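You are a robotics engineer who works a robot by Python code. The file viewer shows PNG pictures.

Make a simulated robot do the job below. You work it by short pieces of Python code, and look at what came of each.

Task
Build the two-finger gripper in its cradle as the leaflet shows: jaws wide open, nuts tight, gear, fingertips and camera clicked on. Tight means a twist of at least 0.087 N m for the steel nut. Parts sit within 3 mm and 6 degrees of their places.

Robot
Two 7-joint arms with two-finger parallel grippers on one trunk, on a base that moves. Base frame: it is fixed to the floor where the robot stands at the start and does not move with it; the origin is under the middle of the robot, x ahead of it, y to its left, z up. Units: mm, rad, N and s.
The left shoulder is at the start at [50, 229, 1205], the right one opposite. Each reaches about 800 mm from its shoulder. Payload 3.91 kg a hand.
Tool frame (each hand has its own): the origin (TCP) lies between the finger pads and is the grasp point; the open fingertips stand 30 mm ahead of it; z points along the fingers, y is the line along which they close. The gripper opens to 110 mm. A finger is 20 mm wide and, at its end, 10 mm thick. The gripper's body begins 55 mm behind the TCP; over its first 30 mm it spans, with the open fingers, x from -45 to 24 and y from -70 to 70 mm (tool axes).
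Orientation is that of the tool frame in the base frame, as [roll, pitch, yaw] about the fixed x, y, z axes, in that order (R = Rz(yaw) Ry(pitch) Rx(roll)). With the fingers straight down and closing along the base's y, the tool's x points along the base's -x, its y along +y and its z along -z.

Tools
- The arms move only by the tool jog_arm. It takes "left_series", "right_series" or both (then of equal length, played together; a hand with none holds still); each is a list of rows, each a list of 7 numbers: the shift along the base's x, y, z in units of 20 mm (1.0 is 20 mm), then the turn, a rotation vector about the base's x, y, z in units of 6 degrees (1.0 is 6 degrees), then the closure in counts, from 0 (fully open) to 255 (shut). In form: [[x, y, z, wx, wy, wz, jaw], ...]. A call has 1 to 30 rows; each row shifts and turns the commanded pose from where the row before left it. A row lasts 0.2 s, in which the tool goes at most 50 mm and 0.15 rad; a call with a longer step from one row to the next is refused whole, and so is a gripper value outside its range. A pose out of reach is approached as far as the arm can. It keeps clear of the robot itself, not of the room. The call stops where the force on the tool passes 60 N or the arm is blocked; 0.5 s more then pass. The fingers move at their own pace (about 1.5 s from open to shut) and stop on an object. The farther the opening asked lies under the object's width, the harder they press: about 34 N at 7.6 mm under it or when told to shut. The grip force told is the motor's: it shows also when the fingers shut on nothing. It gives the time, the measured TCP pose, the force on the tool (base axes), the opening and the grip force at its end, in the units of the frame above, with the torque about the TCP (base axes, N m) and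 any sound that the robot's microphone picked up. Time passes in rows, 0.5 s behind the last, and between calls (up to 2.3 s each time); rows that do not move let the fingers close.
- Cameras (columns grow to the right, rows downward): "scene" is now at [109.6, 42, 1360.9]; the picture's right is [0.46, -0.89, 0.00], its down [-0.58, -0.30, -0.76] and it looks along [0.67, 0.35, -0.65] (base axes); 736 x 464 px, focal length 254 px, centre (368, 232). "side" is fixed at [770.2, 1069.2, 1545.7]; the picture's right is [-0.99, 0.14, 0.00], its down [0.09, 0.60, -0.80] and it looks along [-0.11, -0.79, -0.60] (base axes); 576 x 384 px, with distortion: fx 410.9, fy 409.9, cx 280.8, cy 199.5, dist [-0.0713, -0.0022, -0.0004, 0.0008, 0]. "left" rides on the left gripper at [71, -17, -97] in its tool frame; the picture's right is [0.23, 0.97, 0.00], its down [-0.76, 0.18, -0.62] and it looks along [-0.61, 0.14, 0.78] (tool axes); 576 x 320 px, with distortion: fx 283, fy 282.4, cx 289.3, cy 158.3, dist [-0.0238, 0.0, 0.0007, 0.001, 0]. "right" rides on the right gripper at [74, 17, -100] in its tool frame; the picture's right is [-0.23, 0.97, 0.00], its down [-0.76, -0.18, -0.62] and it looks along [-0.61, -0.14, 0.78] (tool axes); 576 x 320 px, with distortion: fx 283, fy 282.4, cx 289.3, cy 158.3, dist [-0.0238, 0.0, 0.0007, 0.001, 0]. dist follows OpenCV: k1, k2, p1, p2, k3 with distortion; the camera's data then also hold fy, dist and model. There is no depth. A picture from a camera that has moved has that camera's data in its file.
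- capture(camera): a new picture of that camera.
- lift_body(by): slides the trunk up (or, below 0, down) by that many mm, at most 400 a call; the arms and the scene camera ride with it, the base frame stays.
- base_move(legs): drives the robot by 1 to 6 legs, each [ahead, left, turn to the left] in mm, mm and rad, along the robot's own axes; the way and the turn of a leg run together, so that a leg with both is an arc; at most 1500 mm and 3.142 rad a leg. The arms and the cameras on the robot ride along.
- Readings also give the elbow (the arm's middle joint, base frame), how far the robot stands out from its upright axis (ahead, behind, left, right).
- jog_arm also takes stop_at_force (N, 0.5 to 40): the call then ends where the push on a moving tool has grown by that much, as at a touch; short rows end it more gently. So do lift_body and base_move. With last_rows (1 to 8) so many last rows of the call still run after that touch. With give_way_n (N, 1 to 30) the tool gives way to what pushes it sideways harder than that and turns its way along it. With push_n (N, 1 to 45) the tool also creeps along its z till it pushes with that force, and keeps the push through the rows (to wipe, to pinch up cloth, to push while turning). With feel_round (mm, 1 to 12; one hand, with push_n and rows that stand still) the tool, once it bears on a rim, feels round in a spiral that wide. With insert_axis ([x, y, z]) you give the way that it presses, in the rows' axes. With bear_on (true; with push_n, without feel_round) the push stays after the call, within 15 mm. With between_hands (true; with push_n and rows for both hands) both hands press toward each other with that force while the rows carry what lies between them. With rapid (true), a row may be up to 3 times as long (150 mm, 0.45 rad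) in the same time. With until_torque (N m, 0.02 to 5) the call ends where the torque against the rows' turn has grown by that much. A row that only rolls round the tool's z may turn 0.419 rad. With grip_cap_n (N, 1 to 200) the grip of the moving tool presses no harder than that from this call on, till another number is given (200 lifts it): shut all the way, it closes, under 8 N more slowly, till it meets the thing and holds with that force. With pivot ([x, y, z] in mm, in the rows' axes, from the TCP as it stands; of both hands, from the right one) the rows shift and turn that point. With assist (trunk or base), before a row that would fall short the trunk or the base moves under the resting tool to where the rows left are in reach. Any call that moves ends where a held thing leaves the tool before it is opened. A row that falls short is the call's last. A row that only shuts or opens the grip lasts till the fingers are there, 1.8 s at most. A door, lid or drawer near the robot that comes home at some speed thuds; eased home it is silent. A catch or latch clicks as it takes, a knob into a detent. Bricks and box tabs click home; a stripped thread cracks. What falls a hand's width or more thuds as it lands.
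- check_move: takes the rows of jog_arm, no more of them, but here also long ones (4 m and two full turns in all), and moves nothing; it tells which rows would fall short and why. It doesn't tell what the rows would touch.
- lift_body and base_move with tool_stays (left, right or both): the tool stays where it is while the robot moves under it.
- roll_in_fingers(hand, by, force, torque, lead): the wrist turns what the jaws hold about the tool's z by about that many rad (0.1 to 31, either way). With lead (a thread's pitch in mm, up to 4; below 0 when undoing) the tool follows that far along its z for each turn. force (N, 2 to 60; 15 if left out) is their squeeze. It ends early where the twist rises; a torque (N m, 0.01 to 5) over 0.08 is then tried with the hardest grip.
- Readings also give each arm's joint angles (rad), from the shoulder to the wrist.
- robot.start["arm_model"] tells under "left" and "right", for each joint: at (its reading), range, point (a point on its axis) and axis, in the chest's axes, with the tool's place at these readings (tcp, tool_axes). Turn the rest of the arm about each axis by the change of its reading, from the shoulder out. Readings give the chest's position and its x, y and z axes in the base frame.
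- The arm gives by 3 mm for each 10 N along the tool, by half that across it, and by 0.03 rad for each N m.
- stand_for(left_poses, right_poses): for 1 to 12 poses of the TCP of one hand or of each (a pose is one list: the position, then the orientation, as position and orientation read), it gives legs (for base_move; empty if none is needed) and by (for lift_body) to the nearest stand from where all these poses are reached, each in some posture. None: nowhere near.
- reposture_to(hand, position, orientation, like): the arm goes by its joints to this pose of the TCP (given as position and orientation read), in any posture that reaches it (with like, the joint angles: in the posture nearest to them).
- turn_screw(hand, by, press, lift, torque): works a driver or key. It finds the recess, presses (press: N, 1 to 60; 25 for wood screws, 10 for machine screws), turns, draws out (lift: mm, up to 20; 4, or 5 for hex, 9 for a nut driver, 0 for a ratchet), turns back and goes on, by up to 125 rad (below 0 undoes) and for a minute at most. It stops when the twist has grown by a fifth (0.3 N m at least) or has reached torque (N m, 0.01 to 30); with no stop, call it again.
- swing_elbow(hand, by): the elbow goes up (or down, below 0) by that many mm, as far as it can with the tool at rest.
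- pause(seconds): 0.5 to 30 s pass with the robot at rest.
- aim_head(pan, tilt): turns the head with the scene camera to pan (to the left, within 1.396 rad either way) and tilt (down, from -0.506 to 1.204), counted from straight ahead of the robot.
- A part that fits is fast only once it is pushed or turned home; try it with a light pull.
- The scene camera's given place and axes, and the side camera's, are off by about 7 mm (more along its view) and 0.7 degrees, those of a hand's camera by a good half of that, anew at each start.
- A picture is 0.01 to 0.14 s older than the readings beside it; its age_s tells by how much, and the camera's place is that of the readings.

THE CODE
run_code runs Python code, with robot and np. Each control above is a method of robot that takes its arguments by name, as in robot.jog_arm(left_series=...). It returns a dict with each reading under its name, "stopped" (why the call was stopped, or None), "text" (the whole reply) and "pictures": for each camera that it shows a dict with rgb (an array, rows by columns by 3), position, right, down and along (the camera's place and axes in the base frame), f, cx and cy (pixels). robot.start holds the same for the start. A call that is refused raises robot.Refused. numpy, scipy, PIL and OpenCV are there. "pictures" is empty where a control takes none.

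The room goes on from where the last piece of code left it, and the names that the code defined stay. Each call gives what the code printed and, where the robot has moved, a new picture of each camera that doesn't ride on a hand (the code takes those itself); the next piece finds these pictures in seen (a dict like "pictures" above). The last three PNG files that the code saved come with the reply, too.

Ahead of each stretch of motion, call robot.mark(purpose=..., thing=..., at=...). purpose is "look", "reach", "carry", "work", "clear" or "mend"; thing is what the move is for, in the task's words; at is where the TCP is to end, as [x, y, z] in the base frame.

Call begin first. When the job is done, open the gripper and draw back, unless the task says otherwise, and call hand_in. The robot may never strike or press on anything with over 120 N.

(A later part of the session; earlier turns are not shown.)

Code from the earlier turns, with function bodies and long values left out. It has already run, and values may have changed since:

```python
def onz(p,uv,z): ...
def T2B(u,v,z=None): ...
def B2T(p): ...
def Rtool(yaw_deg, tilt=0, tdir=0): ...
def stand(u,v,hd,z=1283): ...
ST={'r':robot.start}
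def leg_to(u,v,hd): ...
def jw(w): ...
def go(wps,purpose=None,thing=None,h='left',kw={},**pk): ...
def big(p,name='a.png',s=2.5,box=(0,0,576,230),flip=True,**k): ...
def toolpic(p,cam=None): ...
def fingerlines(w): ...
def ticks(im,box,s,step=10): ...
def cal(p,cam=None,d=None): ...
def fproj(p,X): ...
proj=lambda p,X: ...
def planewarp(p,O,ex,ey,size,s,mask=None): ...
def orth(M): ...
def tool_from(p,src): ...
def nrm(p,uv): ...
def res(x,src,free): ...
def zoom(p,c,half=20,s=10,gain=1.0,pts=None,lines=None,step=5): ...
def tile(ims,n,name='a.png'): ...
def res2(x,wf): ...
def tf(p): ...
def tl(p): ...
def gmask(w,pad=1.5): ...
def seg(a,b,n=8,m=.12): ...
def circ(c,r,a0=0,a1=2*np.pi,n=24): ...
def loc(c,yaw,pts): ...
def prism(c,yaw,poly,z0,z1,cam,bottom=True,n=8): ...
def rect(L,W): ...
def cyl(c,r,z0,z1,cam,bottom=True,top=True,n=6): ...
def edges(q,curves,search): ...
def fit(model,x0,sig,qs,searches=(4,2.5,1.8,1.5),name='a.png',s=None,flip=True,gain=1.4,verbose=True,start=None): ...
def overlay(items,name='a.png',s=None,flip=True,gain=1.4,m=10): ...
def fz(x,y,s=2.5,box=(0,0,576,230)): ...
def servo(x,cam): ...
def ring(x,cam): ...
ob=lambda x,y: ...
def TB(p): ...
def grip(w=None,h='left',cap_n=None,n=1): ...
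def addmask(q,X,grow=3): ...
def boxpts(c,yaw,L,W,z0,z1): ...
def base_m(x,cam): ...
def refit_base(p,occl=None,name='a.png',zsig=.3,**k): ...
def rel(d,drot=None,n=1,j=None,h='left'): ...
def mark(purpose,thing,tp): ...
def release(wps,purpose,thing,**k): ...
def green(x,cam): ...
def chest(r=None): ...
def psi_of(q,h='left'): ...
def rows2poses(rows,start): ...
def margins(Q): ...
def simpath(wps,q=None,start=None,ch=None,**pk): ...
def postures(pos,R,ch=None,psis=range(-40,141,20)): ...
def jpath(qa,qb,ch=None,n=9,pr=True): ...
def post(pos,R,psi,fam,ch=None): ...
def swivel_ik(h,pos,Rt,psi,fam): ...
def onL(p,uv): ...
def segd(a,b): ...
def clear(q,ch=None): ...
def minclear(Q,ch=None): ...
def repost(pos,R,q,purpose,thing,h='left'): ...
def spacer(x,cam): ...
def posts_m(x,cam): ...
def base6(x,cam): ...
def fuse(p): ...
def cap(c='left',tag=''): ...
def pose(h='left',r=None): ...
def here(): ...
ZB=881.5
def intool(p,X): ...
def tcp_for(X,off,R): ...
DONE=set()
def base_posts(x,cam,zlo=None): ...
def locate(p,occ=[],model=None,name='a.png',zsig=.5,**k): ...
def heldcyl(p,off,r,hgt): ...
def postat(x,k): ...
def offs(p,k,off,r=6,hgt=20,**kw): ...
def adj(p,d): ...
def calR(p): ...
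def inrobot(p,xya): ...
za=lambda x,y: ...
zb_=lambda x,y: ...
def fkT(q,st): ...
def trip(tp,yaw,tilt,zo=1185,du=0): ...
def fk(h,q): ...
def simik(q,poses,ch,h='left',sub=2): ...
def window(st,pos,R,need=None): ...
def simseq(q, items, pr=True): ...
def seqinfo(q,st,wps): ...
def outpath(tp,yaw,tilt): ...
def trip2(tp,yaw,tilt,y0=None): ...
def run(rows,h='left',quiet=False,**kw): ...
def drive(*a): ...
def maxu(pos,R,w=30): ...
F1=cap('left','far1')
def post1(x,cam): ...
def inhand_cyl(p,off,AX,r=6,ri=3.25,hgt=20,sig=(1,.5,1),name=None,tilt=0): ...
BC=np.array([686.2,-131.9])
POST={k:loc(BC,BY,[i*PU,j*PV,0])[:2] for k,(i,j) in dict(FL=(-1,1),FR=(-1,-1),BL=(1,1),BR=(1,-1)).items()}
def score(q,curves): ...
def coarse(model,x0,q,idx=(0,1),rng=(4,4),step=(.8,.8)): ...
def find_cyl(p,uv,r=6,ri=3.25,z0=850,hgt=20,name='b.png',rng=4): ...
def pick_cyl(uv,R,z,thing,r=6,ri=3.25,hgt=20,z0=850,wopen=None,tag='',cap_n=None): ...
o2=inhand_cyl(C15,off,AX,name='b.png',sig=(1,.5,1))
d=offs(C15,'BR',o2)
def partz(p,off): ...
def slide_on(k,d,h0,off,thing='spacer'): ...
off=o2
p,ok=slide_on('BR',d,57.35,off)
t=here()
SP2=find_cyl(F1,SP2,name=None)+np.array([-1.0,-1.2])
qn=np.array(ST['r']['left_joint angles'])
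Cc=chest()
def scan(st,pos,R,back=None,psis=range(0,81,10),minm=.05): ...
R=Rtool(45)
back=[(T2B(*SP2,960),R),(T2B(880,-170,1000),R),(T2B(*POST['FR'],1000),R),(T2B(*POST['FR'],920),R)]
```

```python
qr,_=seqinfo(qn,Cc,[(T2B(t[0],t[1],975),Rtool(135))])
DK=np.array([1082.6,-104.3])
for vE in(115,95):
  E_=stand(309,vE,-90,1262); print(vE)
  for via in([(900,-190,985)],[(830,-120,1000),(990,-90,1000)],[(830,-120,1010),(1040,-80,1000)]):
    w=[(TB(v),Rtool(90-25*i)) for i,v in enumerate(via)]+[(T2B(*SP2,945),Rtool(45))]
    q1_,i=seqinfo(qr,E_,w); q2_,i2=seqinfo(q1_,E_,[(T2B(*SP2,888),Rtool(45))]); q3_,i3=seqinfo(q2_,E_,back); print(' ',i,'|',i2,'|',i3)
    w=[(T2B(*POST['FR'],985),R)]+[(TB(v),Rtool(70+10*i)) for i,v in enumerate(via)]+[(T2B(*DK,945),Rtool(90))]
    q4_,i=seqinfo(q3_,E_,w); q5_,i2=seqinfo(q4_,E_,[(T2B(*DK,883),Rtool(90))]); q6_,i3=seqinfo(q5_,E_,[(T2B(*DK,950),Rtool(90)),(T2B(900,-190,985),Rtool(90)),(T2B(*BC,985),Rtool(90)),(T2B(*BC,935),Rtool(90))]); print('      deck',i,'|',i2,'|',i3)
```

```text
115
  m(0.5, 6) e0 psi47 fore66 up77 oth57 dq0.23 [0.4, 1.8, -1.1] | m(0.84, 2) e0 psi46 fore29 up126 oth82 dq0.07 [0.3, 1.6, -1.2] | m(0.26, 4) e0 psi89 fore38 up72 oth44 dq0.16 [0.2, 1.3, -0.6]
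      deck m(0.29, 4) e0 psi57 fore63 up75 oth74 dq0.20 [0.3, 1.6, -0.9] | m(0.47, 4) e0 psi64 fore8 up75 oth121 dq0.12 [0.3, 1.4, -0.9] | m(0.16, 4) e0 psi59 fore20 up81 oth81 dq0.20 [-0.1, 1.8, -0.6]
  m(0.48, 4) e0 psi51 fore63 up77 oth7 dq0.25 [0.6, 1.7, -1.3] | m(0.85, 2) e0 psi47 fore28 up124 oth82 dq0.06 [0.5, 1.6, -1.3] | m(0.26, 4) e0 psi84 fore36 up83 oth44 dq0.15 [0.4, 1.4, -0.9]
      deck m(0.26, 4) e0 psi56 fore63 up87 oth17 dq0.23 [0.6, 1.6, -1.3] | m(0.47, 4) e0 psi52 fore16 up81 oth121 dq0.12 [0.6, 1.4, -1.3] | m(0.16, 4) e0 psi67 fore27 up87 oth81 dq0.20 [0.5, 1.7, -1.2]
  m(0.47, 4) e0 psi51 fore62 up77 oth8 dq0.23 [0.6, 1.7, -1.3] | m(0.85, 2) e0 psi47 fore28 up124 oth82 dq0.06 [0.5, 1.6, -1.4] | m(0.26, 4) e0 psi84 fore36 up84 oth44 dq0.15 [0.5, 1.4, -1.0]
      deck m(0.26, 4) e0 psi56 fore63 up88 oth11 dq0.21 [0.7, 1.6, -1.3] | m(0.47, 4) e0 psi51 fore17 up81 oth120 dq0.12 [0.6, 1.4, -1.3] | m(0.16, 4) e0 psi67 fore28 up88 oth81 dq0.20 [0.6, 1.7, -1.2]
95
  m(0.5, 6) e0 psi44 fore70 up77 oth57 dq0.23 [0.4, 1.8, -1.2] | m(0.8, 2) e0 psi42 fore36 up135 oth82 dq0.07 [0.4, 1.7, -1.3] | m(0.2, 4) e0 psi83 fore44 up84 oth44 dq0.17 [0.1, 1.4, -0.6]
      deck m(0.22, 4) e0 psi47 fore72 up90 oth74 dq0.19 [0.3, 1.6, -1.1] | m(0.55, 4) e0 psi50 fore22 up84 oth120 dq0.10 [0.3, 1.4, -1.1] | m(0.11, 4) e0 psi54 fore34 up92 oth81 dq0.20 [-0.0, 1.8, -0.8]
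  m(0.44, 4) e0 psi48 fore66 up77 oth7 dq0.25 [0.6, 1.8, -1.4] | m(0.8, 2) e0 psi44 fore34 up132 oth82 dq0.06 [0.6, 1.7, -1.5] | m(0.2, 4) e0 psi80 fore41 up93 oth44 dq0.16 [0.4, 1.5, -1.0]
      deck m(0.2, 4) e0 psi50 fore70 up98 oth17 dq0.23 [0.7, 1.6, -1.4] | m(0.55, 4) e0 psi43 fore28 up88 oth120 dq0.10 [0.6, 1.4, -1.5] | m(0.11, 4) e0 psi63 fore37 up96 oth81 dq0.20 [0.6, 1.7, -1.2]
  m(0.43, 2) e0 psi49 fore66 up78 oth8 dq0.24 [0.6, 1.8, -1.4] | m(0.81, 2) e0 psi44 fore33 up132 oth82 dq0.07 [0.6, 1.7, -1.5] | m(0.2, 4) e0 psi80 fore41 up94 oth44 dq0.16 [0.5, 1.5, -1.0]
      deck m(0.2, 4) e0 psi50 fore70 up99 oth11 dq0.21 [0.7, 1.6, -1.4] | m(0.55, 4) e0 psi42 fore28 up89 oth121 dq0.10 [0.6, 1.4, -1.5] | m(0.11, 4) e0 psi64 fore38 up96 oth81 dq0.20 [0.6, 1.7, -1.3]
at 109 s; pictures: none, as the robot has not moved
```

```python
t=here(); mark('clear','spacer',(t[0],t[1],975)); grip(20)
go([(T2B(t[0],t[1],975),Rtool(135),jw(26))],vmax=30)
drive(309,96,-90,'reach','spacer')
w=[(T2B(900,-190,985),Rtool(90)),(T2B(*SP2,945),Rtool(45))]
q1_,i=seqinfo(ST['r']['left_joint angles'],chest(),w); print(i,seqinfo(q1_,chest(),[(T2B(*SP2,888),Rtool(45))])[1])
go(w,'reach','spacer',blend=40)
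B4=cap('left','sp2_hover'); big(B4); SP2=find_cyl(B4,SP2)
```

```text
t=110.3 stop=None T=[ 714.8 -193.1  920.1] F=[0.7, -0.5, -0.3] M=[-0.02, 0.01, -0.01] w=20.3 g=0.1 q=[0.407, 1.216, -0.66, 1.784, -1.937, 1.426, 1.213] elbT=[ 822.    83.2 1158.1] chest=[254.9, 262.6, 1262.3]
  >> left joints allow a turn about the tool's z of: [4.189, -2.269]
  >> stops so far: 1
   read-cmd [0.02, -0.12, 0.54]
t=111.6 stop=None T=[ 715.7 -192.   973.8] F=[-0.2, 0.6, -0.5] M=[0.0, -0.02, 0.02] w=26.4 g=0.1 q=[0.468, 1.279, -0.607, 1.862, -1.854, 1.529, 1.237] elbT=[ 830.2   86.7 1182.6] chest=[254.8, 262.6, 1262.3]
  >> left joints allow a turn about the tool's z of: [4.189, -1.745]
  >> stops so far: 1
   read-cmd [0.88, 0.8, -0.66]
   err [0.87, 0.92, -1.2] [-0.11, 0.0, -0.16]
base T [309.1  93. ] -90.08 None
t=113.2 stop=None T=[ 718.6 -291.5  972.8] F=[0.2, -0.3, -0.7] M=[-0.03, 0.0, -0.04] w=26.4 g=0.1 q=[0.468, 1.278, -0.609, 1.861, -1.854, 1.529, 1.236] elbT=[ 829.   -13.9 1179.2] chest=[279.3, 161.5, 1262.8]
  >> stops so far: 1
m(0.51, 6) e0 psi44 fore70 up78 oth57 dq0.23 [0.4, 1.8, -1.2] m(0.8, 2) e0 psi42 fore35 up135 oth82 dq0.07 [0.4, 1.7, -1.3]
t=116.7 stop=None T=[1008.4 -119.4  944.7] F=[0.3, 0.0, -0.4] M=[0.02, -0.01, -0.02] w=26.4 g=0.1 q=[0.394, 1.792, -1.213, 1.269, -1.03, 0.909, -1.457] elbT=[ 846.6   60.6 1309.7] chest=[280.6, 161.9, 1262.3]
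  >> left joints allow a turn about the tool's z of: [1.571, -5.411]
  >> stops so far: 1
   read-cmd [1.27, -1.24, -0.3]
   err [1.27, -1.24, -0.3] [0.1, 0.05, -0.11]
fit [1007.28, -117.47, 6.0, 3.25, 850.0, 870.0] 
  sd [0.12, 0.13, 0.0, 0.0, 0.0, 0.0] med px 0.15
at 117 s; pictures: scene, side, a.png, b.png
```

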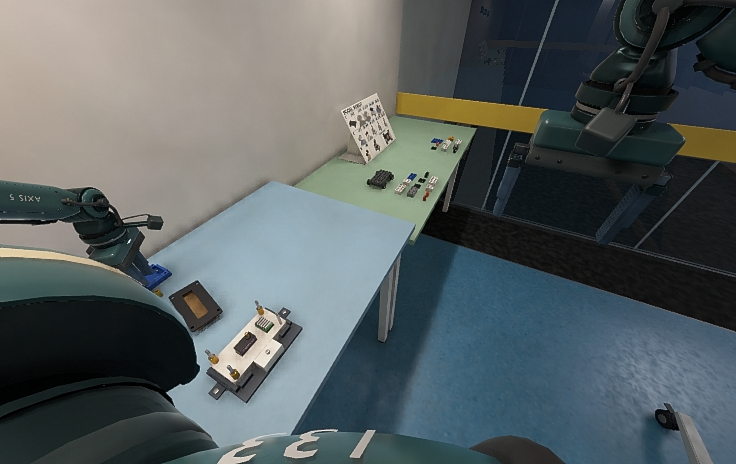

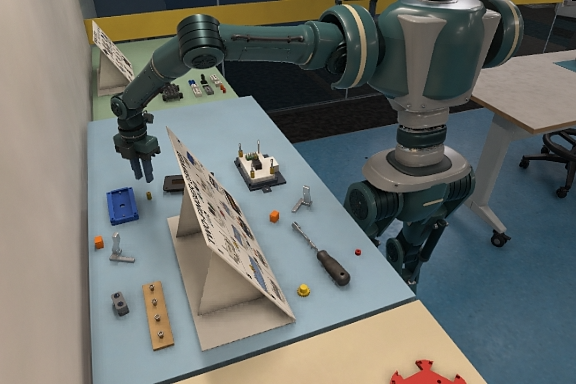

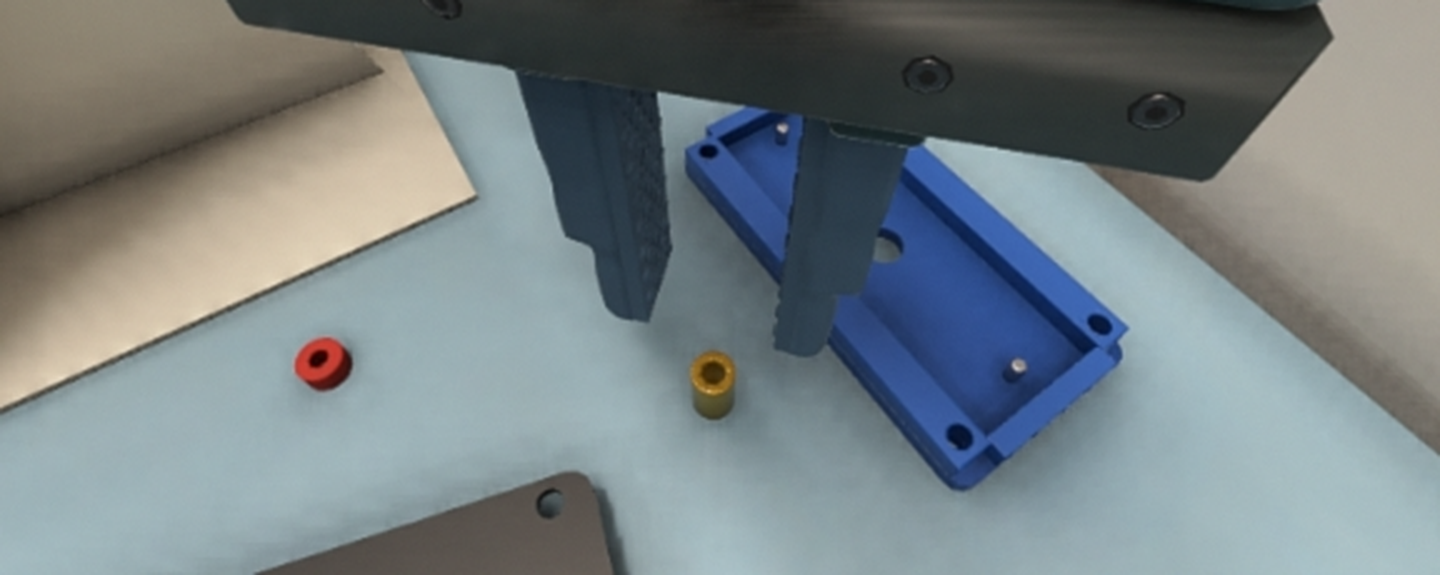

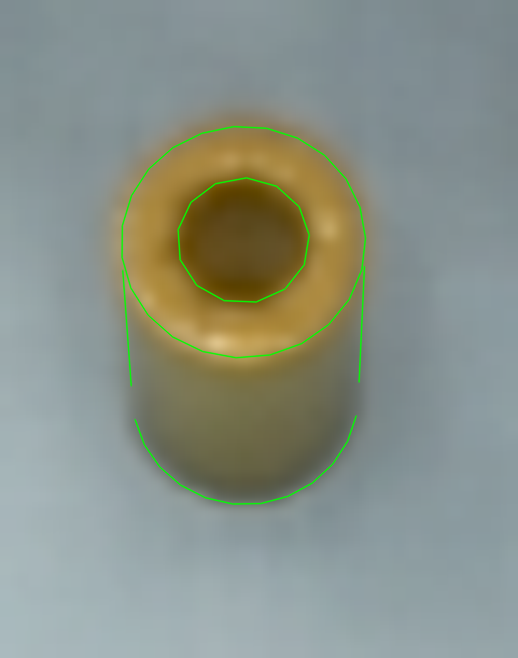

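```python
off,AX=pick_cyl(SP2,Rtool(45),888,'spacer',tag='sp2')
R=Rtool(45); t=here()
w=[(T2B(t[0],t[1],960),R),(T2B(880,-170,1000),R),(tcp_for((*POST['FR'],965),off,R),R),(tcp_for((*POST['FR'],937),off,R),R)]
print(seqinfo(ST['r']['left_joint angles'],chest(),w)[1])
go(w,'carry','spacer',blend=25,vmax=38)
C16=cap('left','sp2_over'); big(C16,'c.png'); o2=inhand_cyl(C16,off,AX,name='b.png',sig=(1,.5,1)); d=offs(C16,'FR',o2)
```

```text
t=118.1 stop=None T=[1008.  -117.5  888. ] F=[-0.4, -0.4, -0.8] M=[0.04, 0.0, 0.01] w=26.4 g=0.2 q=[0.363, 1.665, -1.262, 1.166, -1.014, 0.824, -1.492] elbT=[ 848.4   44.4 1270.9] chest=[280.6, 161.9, 1262.3]
  >> left joints allow a turn about the tool's z of: [1.396, -4.538]
  >> stops so far: 1
   read-cmd [1.67, -1.46, -0.54]
   err [0.73, -0.03, 0.0] [0.03, 0.16, 0.12]
fit [1006.74, -117.86, 6.0, 3.25, 850.0, 870.0] 
  sd [0.11, 0.11, 0.0, 0.0, 0.0, 0.0] med px 0.17
pre-grip in tool [ 1.4 -0.  37.8]
t=118.9 stop=None T=[1008.  -117.4  887.9] F=[0.3, 0.3, 0.4] M=[-0.02, -0.02, -0.01] w=11.3 g=34.2 q=[0.363, 1.665, -1.262, 1.166, -1.014, 0.824, -1.492] elbT=[ 848.4   44.4 1270.9] chest=[280.6, 161.9, 1262.3]
  >> left joints allow a turn about the tool's z of: [1.396, -4.538]
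  >> stops so far: 1
   read-cmd [1.69, -1.36, -0.64]
fit [1006.8, -118.04, 6.0, 3.25, 850.0, 870.0] 
  sd [0.26, 0.27, 0.0, 0.0, 0.0, 0.0] med px 0.22
held in tool [ 1.6 -0.2 37.7]
m(0.19, 4) e0 psi82 fore43 up109 oth43 dq0.17 [0.1, 1.5, -0.5]
t=122.3 stop=None T=[ 658.  -190.9  975.9] F=[0.3, -0.5, -0.6] M=[0.03, 0.05, 0.02] w=11.3 g=34.2 q=[0.141, 1.548, -0.522, 2.314, -1.854, 1.312, 0.0] elbT=[ 848.7   25.7 1247.1] chest=[280.6, 162.0, 1261.8]
  >> left joints allow a turn about the tool's z of: [2.967, -2.967]
  >> stops so far: 1
   read-cmd [1.8, 0.2, 0.36]
   err [0.33, 0.93, 1.17] [0.07, -0.22, -0.05]
in-hand shift [-0.27, 0.06, 0.55] [0. 0.]
fit [686.23, -131.11, 881.29, -0.14] 
  sd [0.23, 0.22, 0.61, 0.14] med px 0.21
part bottom [ 656.5 -191.9  937.8] over base 56.49 corr [0.08, -0.41]
at 122 s; pictures: scene, side, c.png, b.png, a.png
```

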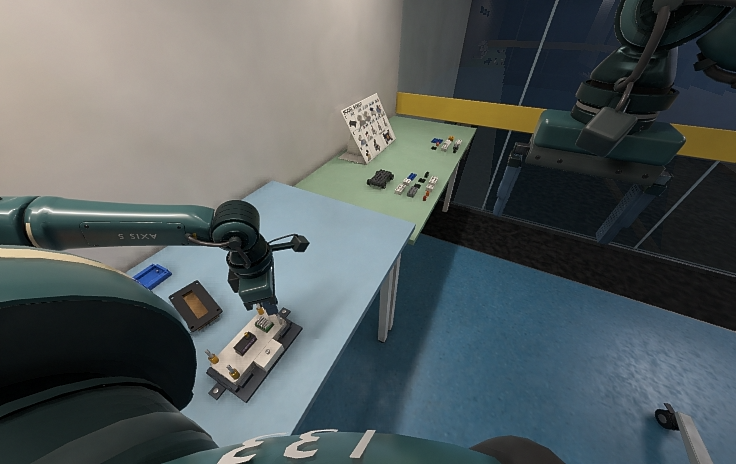

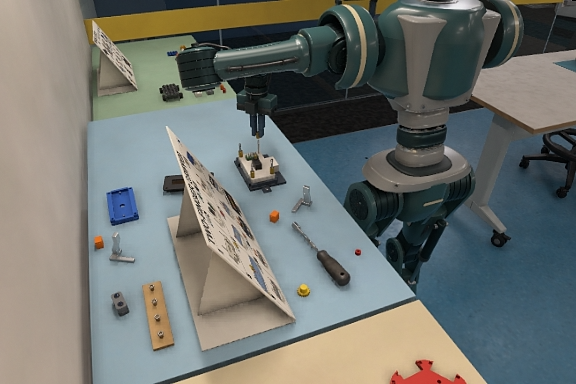

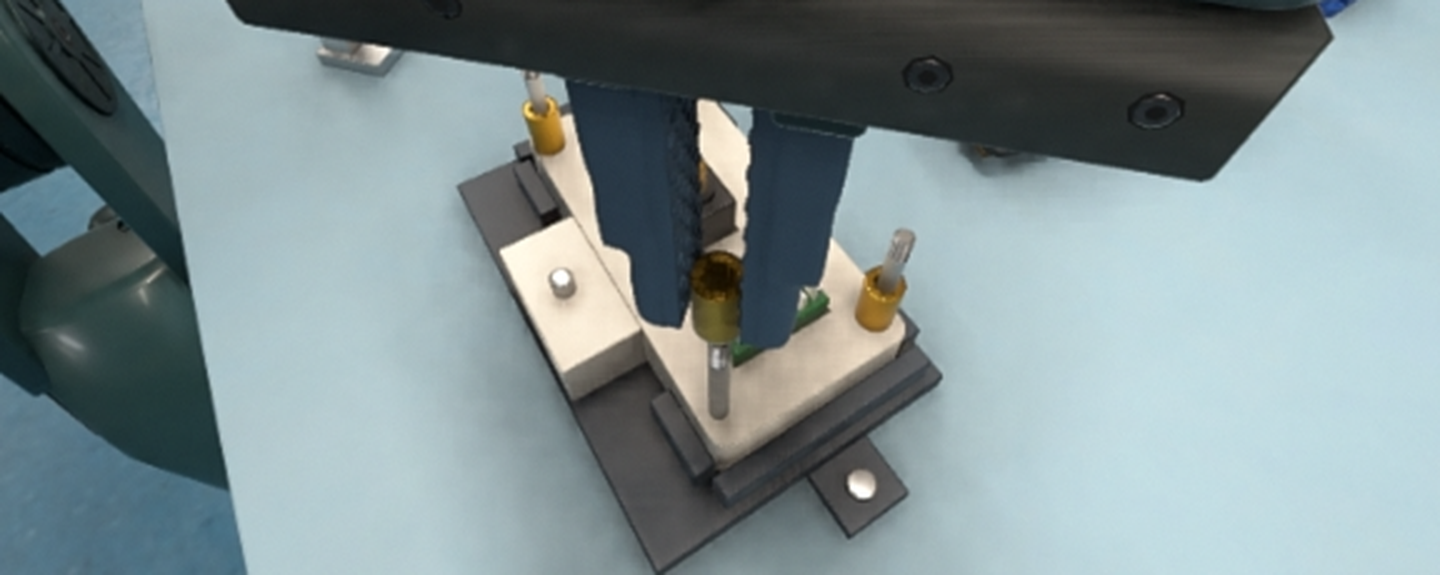

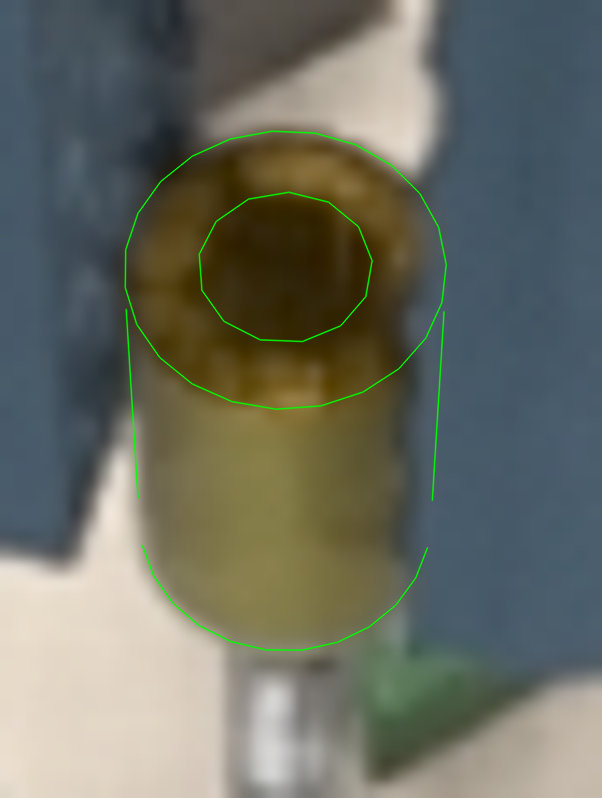

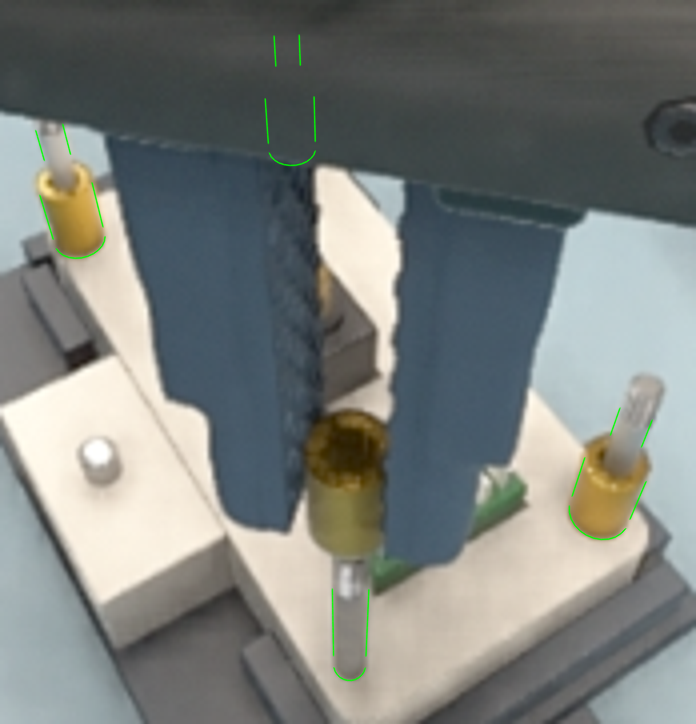

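```python
p,ok=slide_on('FR',d+np.array([-.1,0]),56.2,(off+o2)/2); print(ok); big(p,'b.png')
big(B4,'c.png',6,(100,20,320,200),gain=1.5)
```

```text
t=124.0 stop=None T=[ 658.  -193.1  958.1] F=[-0.1, 0.0, -0.1] M=[0.03, -0.03, 0.03] w=11.3 g=33.9 q=[0.124, 1.499, -0.543, 2.286, -1.909, 1.311, -0.003] elbT=[ 845.8   23.4 1232.1] chest=[280.6, 161.9, 1261.8]
  >> left joints allow a turn about the tool's z of: [2.967, -2.967]
  >> stops so far: 1
   read-cmd [1.84, -1.55, -0.24]
fit [686.24, -130.8, 880.5, -0.03] 
  sd [0.28, 0.3, 0.88, 0.11] med px 0.13
part bottom [ 656.  -193.3  919.9] over base 39.42 corr [0.74, 1.23]
t=125.5 stop=stopped in row 5 (left hand): the force on the tool changed by as much as was asked; the commanded pose now lies on the row's line, as far along as the tool got T=[ 658.3 -191.9  956.7] F=[0.6, -0.2, 0.4] M=[-0.01, 0.02, 0.01] w=11.3 g=33.8 q=[0.119, 1.503, -0.546, 2.285, -1.913, 1.3, -0.005] elbT=[ 847.1   26.4 1231.3] chest=[280.3, 160.8, 1260.4]
  >> left joints allow a turn about the tool's z of: [2.967, -2.967]
  >> stops so far: 1
  >> stopped in row 5 (left hand): the force on the tool changed by as much as was asked; the commanded pose now lies on the row's line, as far along as the tool got
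bottom [ 656.8 -192.6  919.1]
False
at 125 s; pictures: scene, side, a.png, b.png, c.png
```

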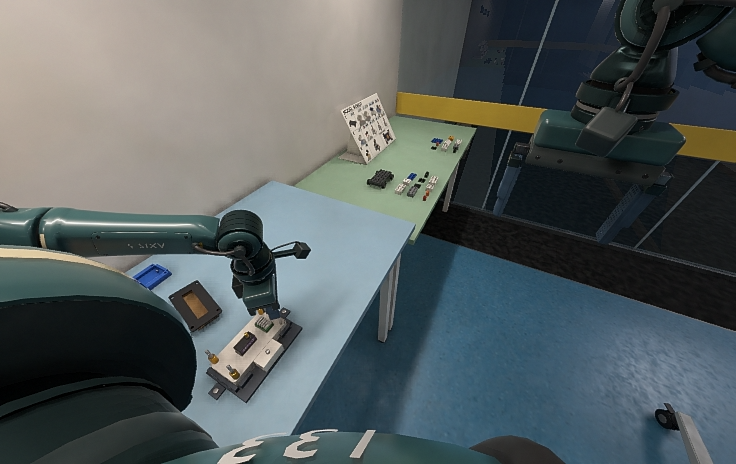

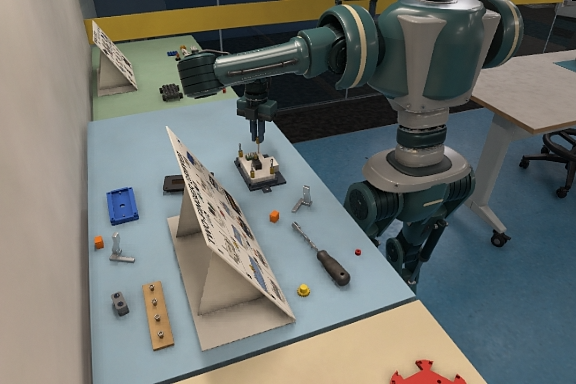

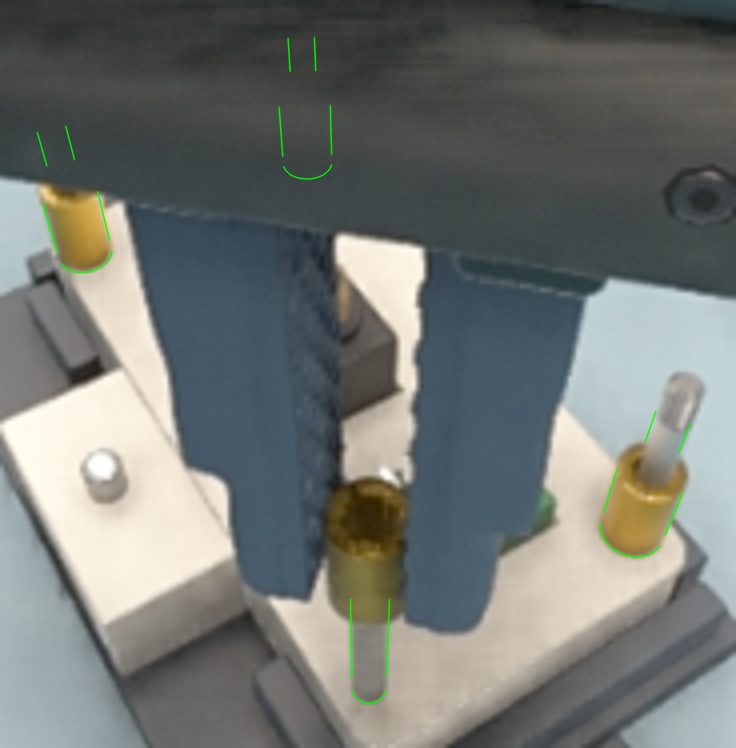

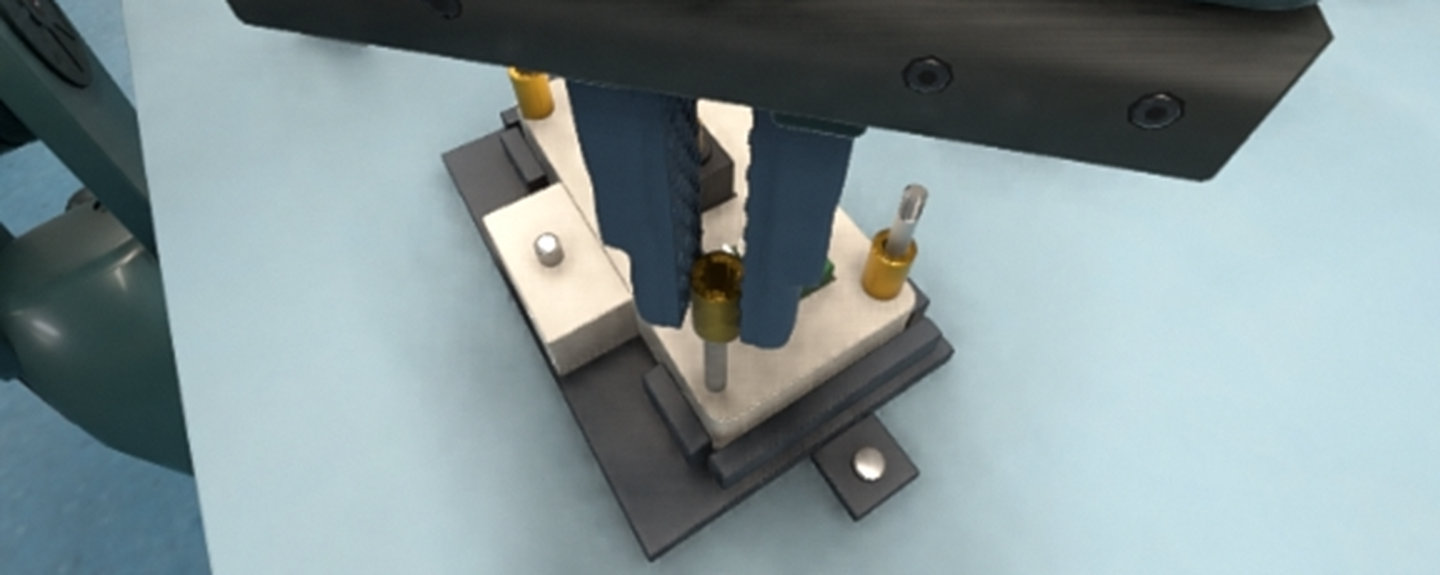

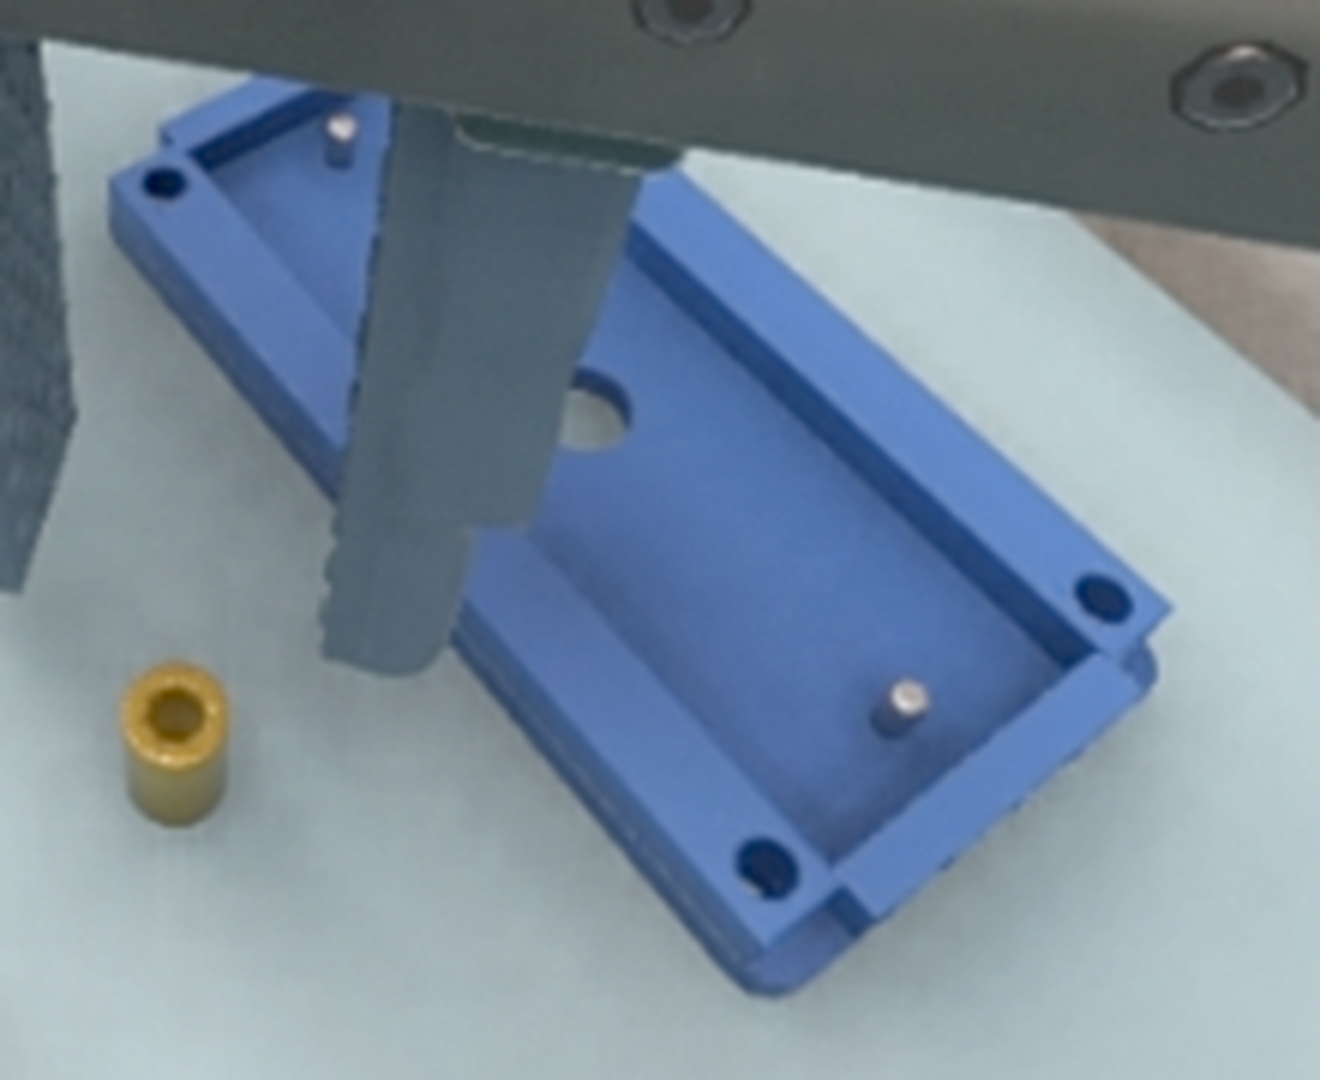

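```python
off=(off+o2)/2
d=offs(p,'FR',off,zsig=.25)
r=run(rel((d[0],d[1],.5))+rel((0,0,-5),n=3)+rel((0,0,-28),n=9)+rel((0,0,-6),n=4),stop_at_force=10,give_way_n=3)
p=cap('left','FR_down2'); print(partz(p,off)); big(p,'b.png')
```

```text
fit [686.01, -130.55, 881.47, -0.03] 
  sd [0.16, 0.16, 0.25, 0.1] med px 0.17
part bottom [ 656.8 -192.6  919.1] over base 37.6 corr [-0.37, 0.76]
t=126.9 stop=stopped in row 5 (left hand): the force on the tool changed by as much as was asked; the commanded pose now lies on the row's line, as far along as the tool got T=[ 658.3 -192.2  956.6] F=[0.5, -0.9, -0.4] M=[-0.03, -0.01, -0.01] w=11.3 g=33.2 q=[0.12, 1.501, -0.546, 2.283, -1.913, 1.302, -0.007] elbT=[ 846.2   24.9 1231.1] chest=[280.1, 161.0, 1260.5]
  >> left joints allow a turn about the tool's z of: [2.967, -2.967]
  >> stops so far: 1
  >> stopped in row 5 (left hand): the force on the tool changed by as much as was asked; the commanded pose now lies on the row's line, as far along as the tool got
[ 656.9 -192.9  918.9]
at 127 s; pictures: scene, side, a.png, b.png
```

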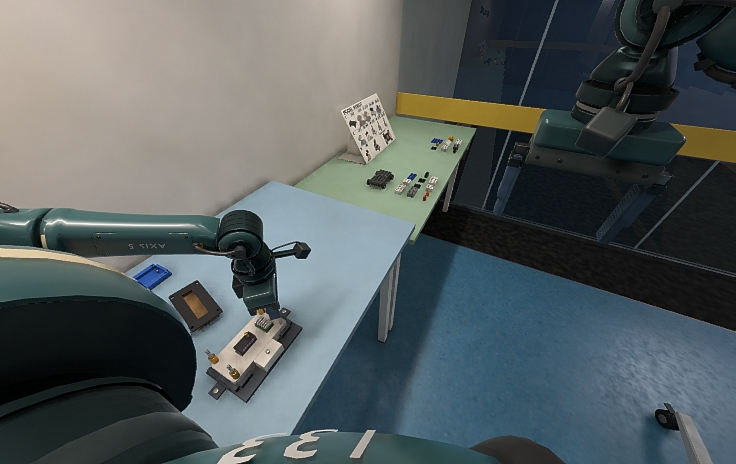

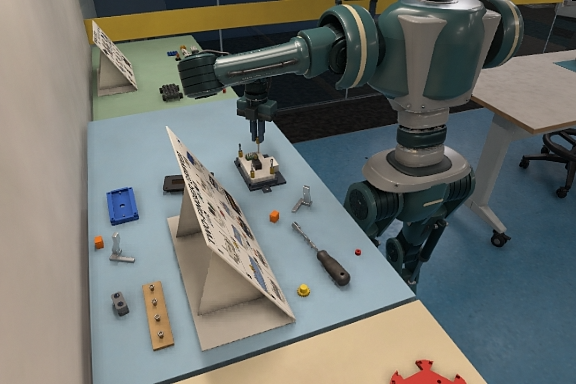

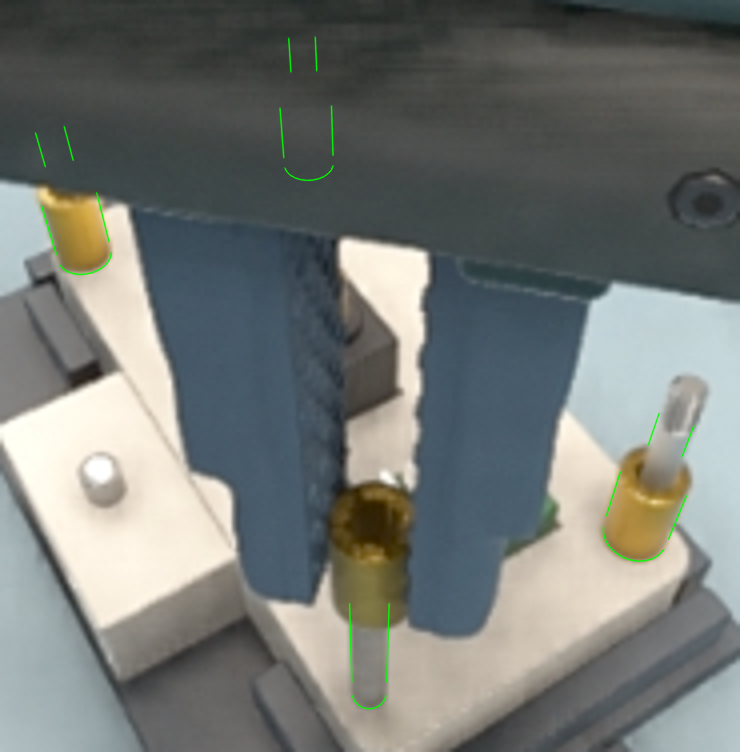

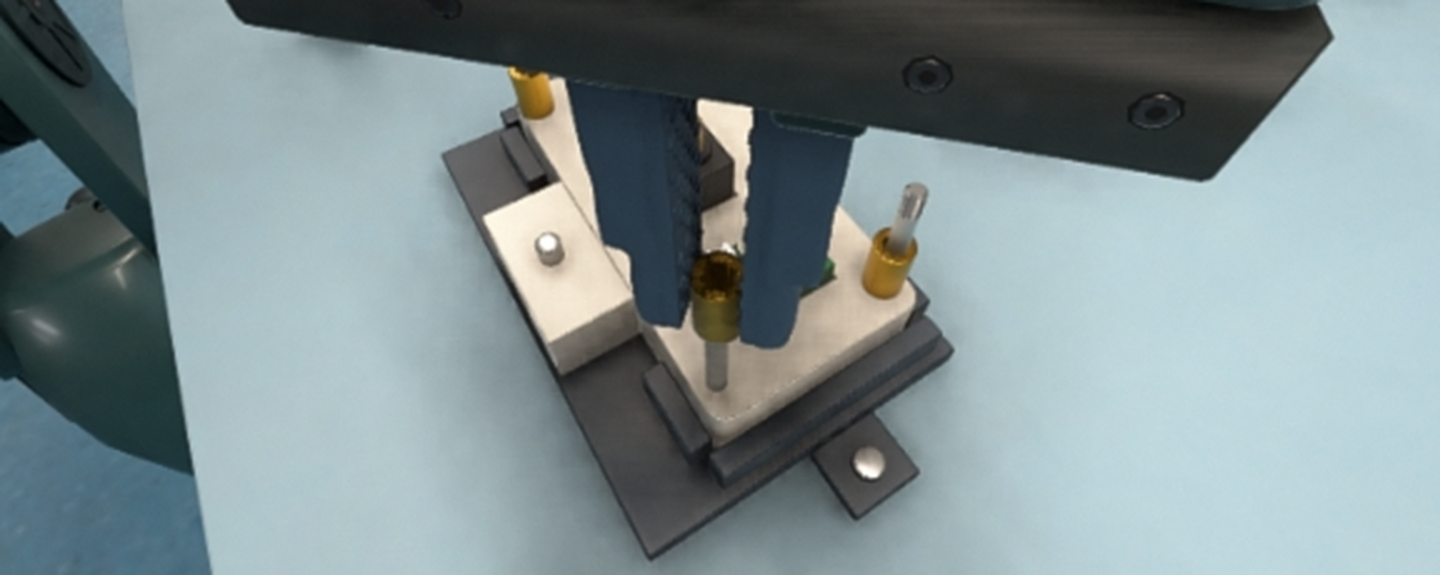

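```python
mark('carry','spacer',(658,-192,919))
r=run(rel((0,0,0),n=3),push_n=8,feel_round=2)
p=cap('left','FR_down3'); print(partz(p,off)); big(p,'b.png')
```

```text
t=146.4 stop=None T=[ 658.  -192.8  920.6] F=[0.7, -3.1, 5.8] M=[-0.07, 0.05, 0.0] w=11.2 g=34.0 q=[0.079, 1.424, -0.597, 2.227, -2.026, 1.265, -0.031] elbT=[ 843.9   23.5 1207.5] chest=[279.9, 160.7, 1260.6]
  >> left joints allow a turn about the tool's z of: [2.967, -3.665]
  >> the left tool went since the first touch: [-1.1, -0.2, -0.5]
  >> stops so far: 1
[ 655.9 -193.9  882.8]
at 146 s; pictures: scene, side, b.png
```

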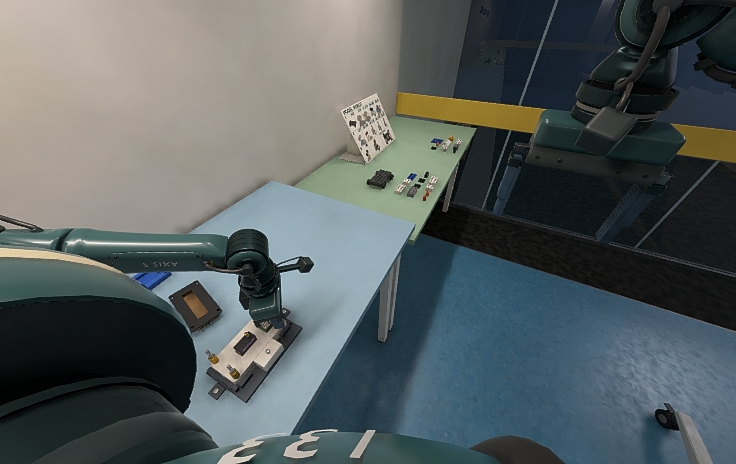

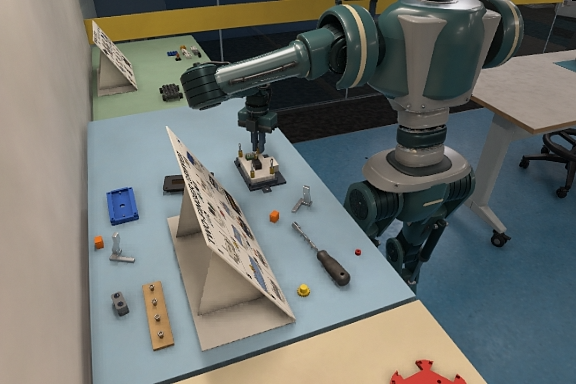

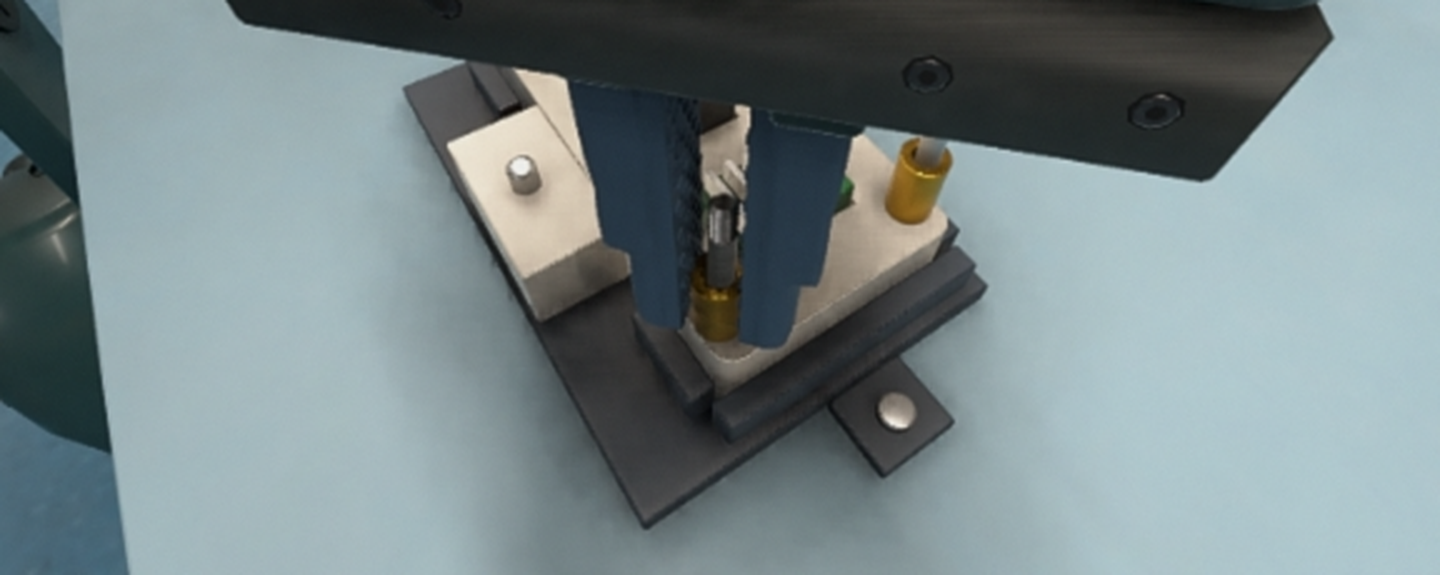

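```python
DONE.add('FR'); qb4=tf(B4); f6=lambda x,y:fz(x,y,6,(100,20,320,200))
for z in(862,864):
    H=np.array([onz(qb4,f6(*a),z)[:2] for a in[(165,183),(767,868),(1103,598)]]); print(z,H,np.linalg.norm(H[1]-H[0]),np.linalg.norm(H[2]-H[1]))
    print('  ',[onz(qb4,f6(*a),z)[:2] for a in[(110,180),(765,950),(1172,607),(835,875),(877,918),(1143,690),(1098,650)]])
print('floor',[onz(qb4,f6(*a),854)[:2] for a in[(893,720),(338,155),(632,410),(775,985)]],'pin tops',[onz(qb4,f6(*a),861)[:2] for a in[(909,696),(343,125)]])
def deck(x,cam):
    u,v,yaw,z0,zf,zt,pu,pv,rh,wo,wi,Lr,pin,rc,Li,Lo=x; out=[]; L_=lambda p:loc((u,v),yaw,p)
    for i in(-1,1):
        for j in(-1,1): out.append(circ(L_([i*pu,j*pv,zt]),rh,n=16))
        out.append(seg(L_([i*wo,-Lr,zt]),L_([i*wo,Lr,zt]),14,.03)); out.append(seg(L_([i*wi,-Li,zt]),L_([i*wi,Li,zt]),14,.03))
        out.append(seg(L_([wi+1,i*Lr,zt]),L_([wo,i*Lr,zt]),4)); out.append(seg(L_([-wi-1,i*Lr,zt]),L_([-wo,i*Lr,zt]),4))
        out.append(seg(L_([-wi,i*Li,zt]),L_([wi,i*Li,zt]),8)); out.append(seg(L_([-wi,i*Lo,zt]),L_([wi,i*Lo,zt]),8))
        out.append(circ(L_([0,i*pin,zf+7]),2,n=8))
    out.append(circ(L_([0,0,zf]),rc,n=16))
    return out
```

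```text
862 [[1052.1  -42.2]
 [1055.9 -165.8]
 [1115.7 -163.8]] 123.62016549977513 59.80711524707621
   [array([1045.4,  -37.3]), array([1049.3, -172.3]), array([1122. , -169.4]), array([1061.8, -170.5]), array([1062.3, -176.5]), array([1109.8, -174.7]), array([1109.4, -168.2])]
864 [[1051.2  -43.7]
 [1054.9 -166. ]
 [1114.1 -164. ]] 122.33938243138489 59.18747572250484
   [array([1044.6,  -38.8]), array([1048.5, -172.4]), array([1120.4, -169.5]), array([1060.8, -170.7]), array([1061.3, -176.6]), array([1108.3, -174.8]), array([1107.9, -168.4])]
floor [array([1085.9, -159.9]), array([1082. ,  -45.9]), array([1089.1, -107.5]), array([1051. , -175.2])] pin tops [array([1085.7, -159.7]), array([1082.2,  -46.1])]
at 146 s; pictures: none, as the robot has not moved
```

```python
xd=fit(deck,[1082.7,-103.9,1.8,850,854,864,29.5,61.25,3.4,36,23.6,67,56.9,6.5,65.5,72],[2,2,1,0,1,2,0,0,.5,1,1,1,1,1,2,2],[tf(B4)],searches=(2.5,2,1.5))
xd_=fit(deck,xd,[3,3,1]+[0]*13,[addmask(tf(F1),heldcyl(F1,np.array([3.6,0,44]),7,25))],searches=(2.5,2,1.5),name='b.png')
qn=np.array(ST['r']['left_joint angles']); E_=chest(); t=here(); Rd=Rtool(90+xd[2]); DK=xd[:2]
print(maxu(T2B(*DK,883),Rd,90))
for via in([(900,-190,985)],[(850,-140,1000),(1000,-110,1000)]):
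    w=[(T2B(t[0],t[1],975),Rtool(45))]+[(TB(v),Rtool(70+10*i)) for i,v in enumerate(via)]+[(T2B(*DK,945),Rd)]
    q4_,i=seqinfo(qn,E_,w); q5_,i2=seqinfo(q4_,E_,[(T2B(*DK,883),Rd)]); q6_,i3=seqinfo(q5_,E_,[(T2B(*DK,950),Rd),(T2B(900,-190,985),Rtool(90)),(T2B(*BC,985),Rtool(90)),(T2B(*BC,935),Rtool(90))]); print(i,'|',i2,'|',i3)
```

```text
fit [1082.72, -103.95, 1.83, 850.0, 855.68, 863.65, 29.5, 61.25, 3.33, 36.1, 23.68, 67.1, 56.25, 6.5, 65.24, 72.47] 
  sd [0.29, 0.18, 0.11, 0.0, 0.61, 0.46, 0.0, 0.0, 0.11, 0.19, 0.25, 0.25, 0.36, 1.0, 0.24, 0.26] med px 0.13
fit [1083.76, -103.89, 2.13, 850.0, 855.68, 863.65, 29.5, 61.25, 3.33, 36.1, 23.68, 67.1, 56.25, 6.5, 65.24, 72.47] 
  sd [0.23, 0.21, 0.27, 0.0, 0.0, 0.0, 0.0, 0.0, 0.0, 0.0, 0.0, 0.0, 0.0, 0.0, 0.0, 0.0] med px 0.21
1155.4
m(0.23, 4) e0 psi47 fore72 up88 oth75 dq0.19 [0.3, 1.6, -1.0] | m(0.56, 4) e0 psi51 fore21 up83 oth120 dq0.10 [0.3, 1.4, -1.0] | m(0.1, 4) e0 psi52 fore33 up92 oth82 dq0.20 [-0.1, 1.8, -0.7]
m(0.22, 4) e0 psi48 fore71 up88 oth34 dq0.22 [0.4, 1.6, -1.2] | m(0.56, 4) e0 psi48 fore23 up85 oth120 dq0.10 [0.4, 1.4, -1.2] | m(0.1, 4) e0 psi58 fore34 up93 oth82 dq0.20 [0.2, 1.8, -0.9]
at 146 s; pictures: a.png, b.png
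```

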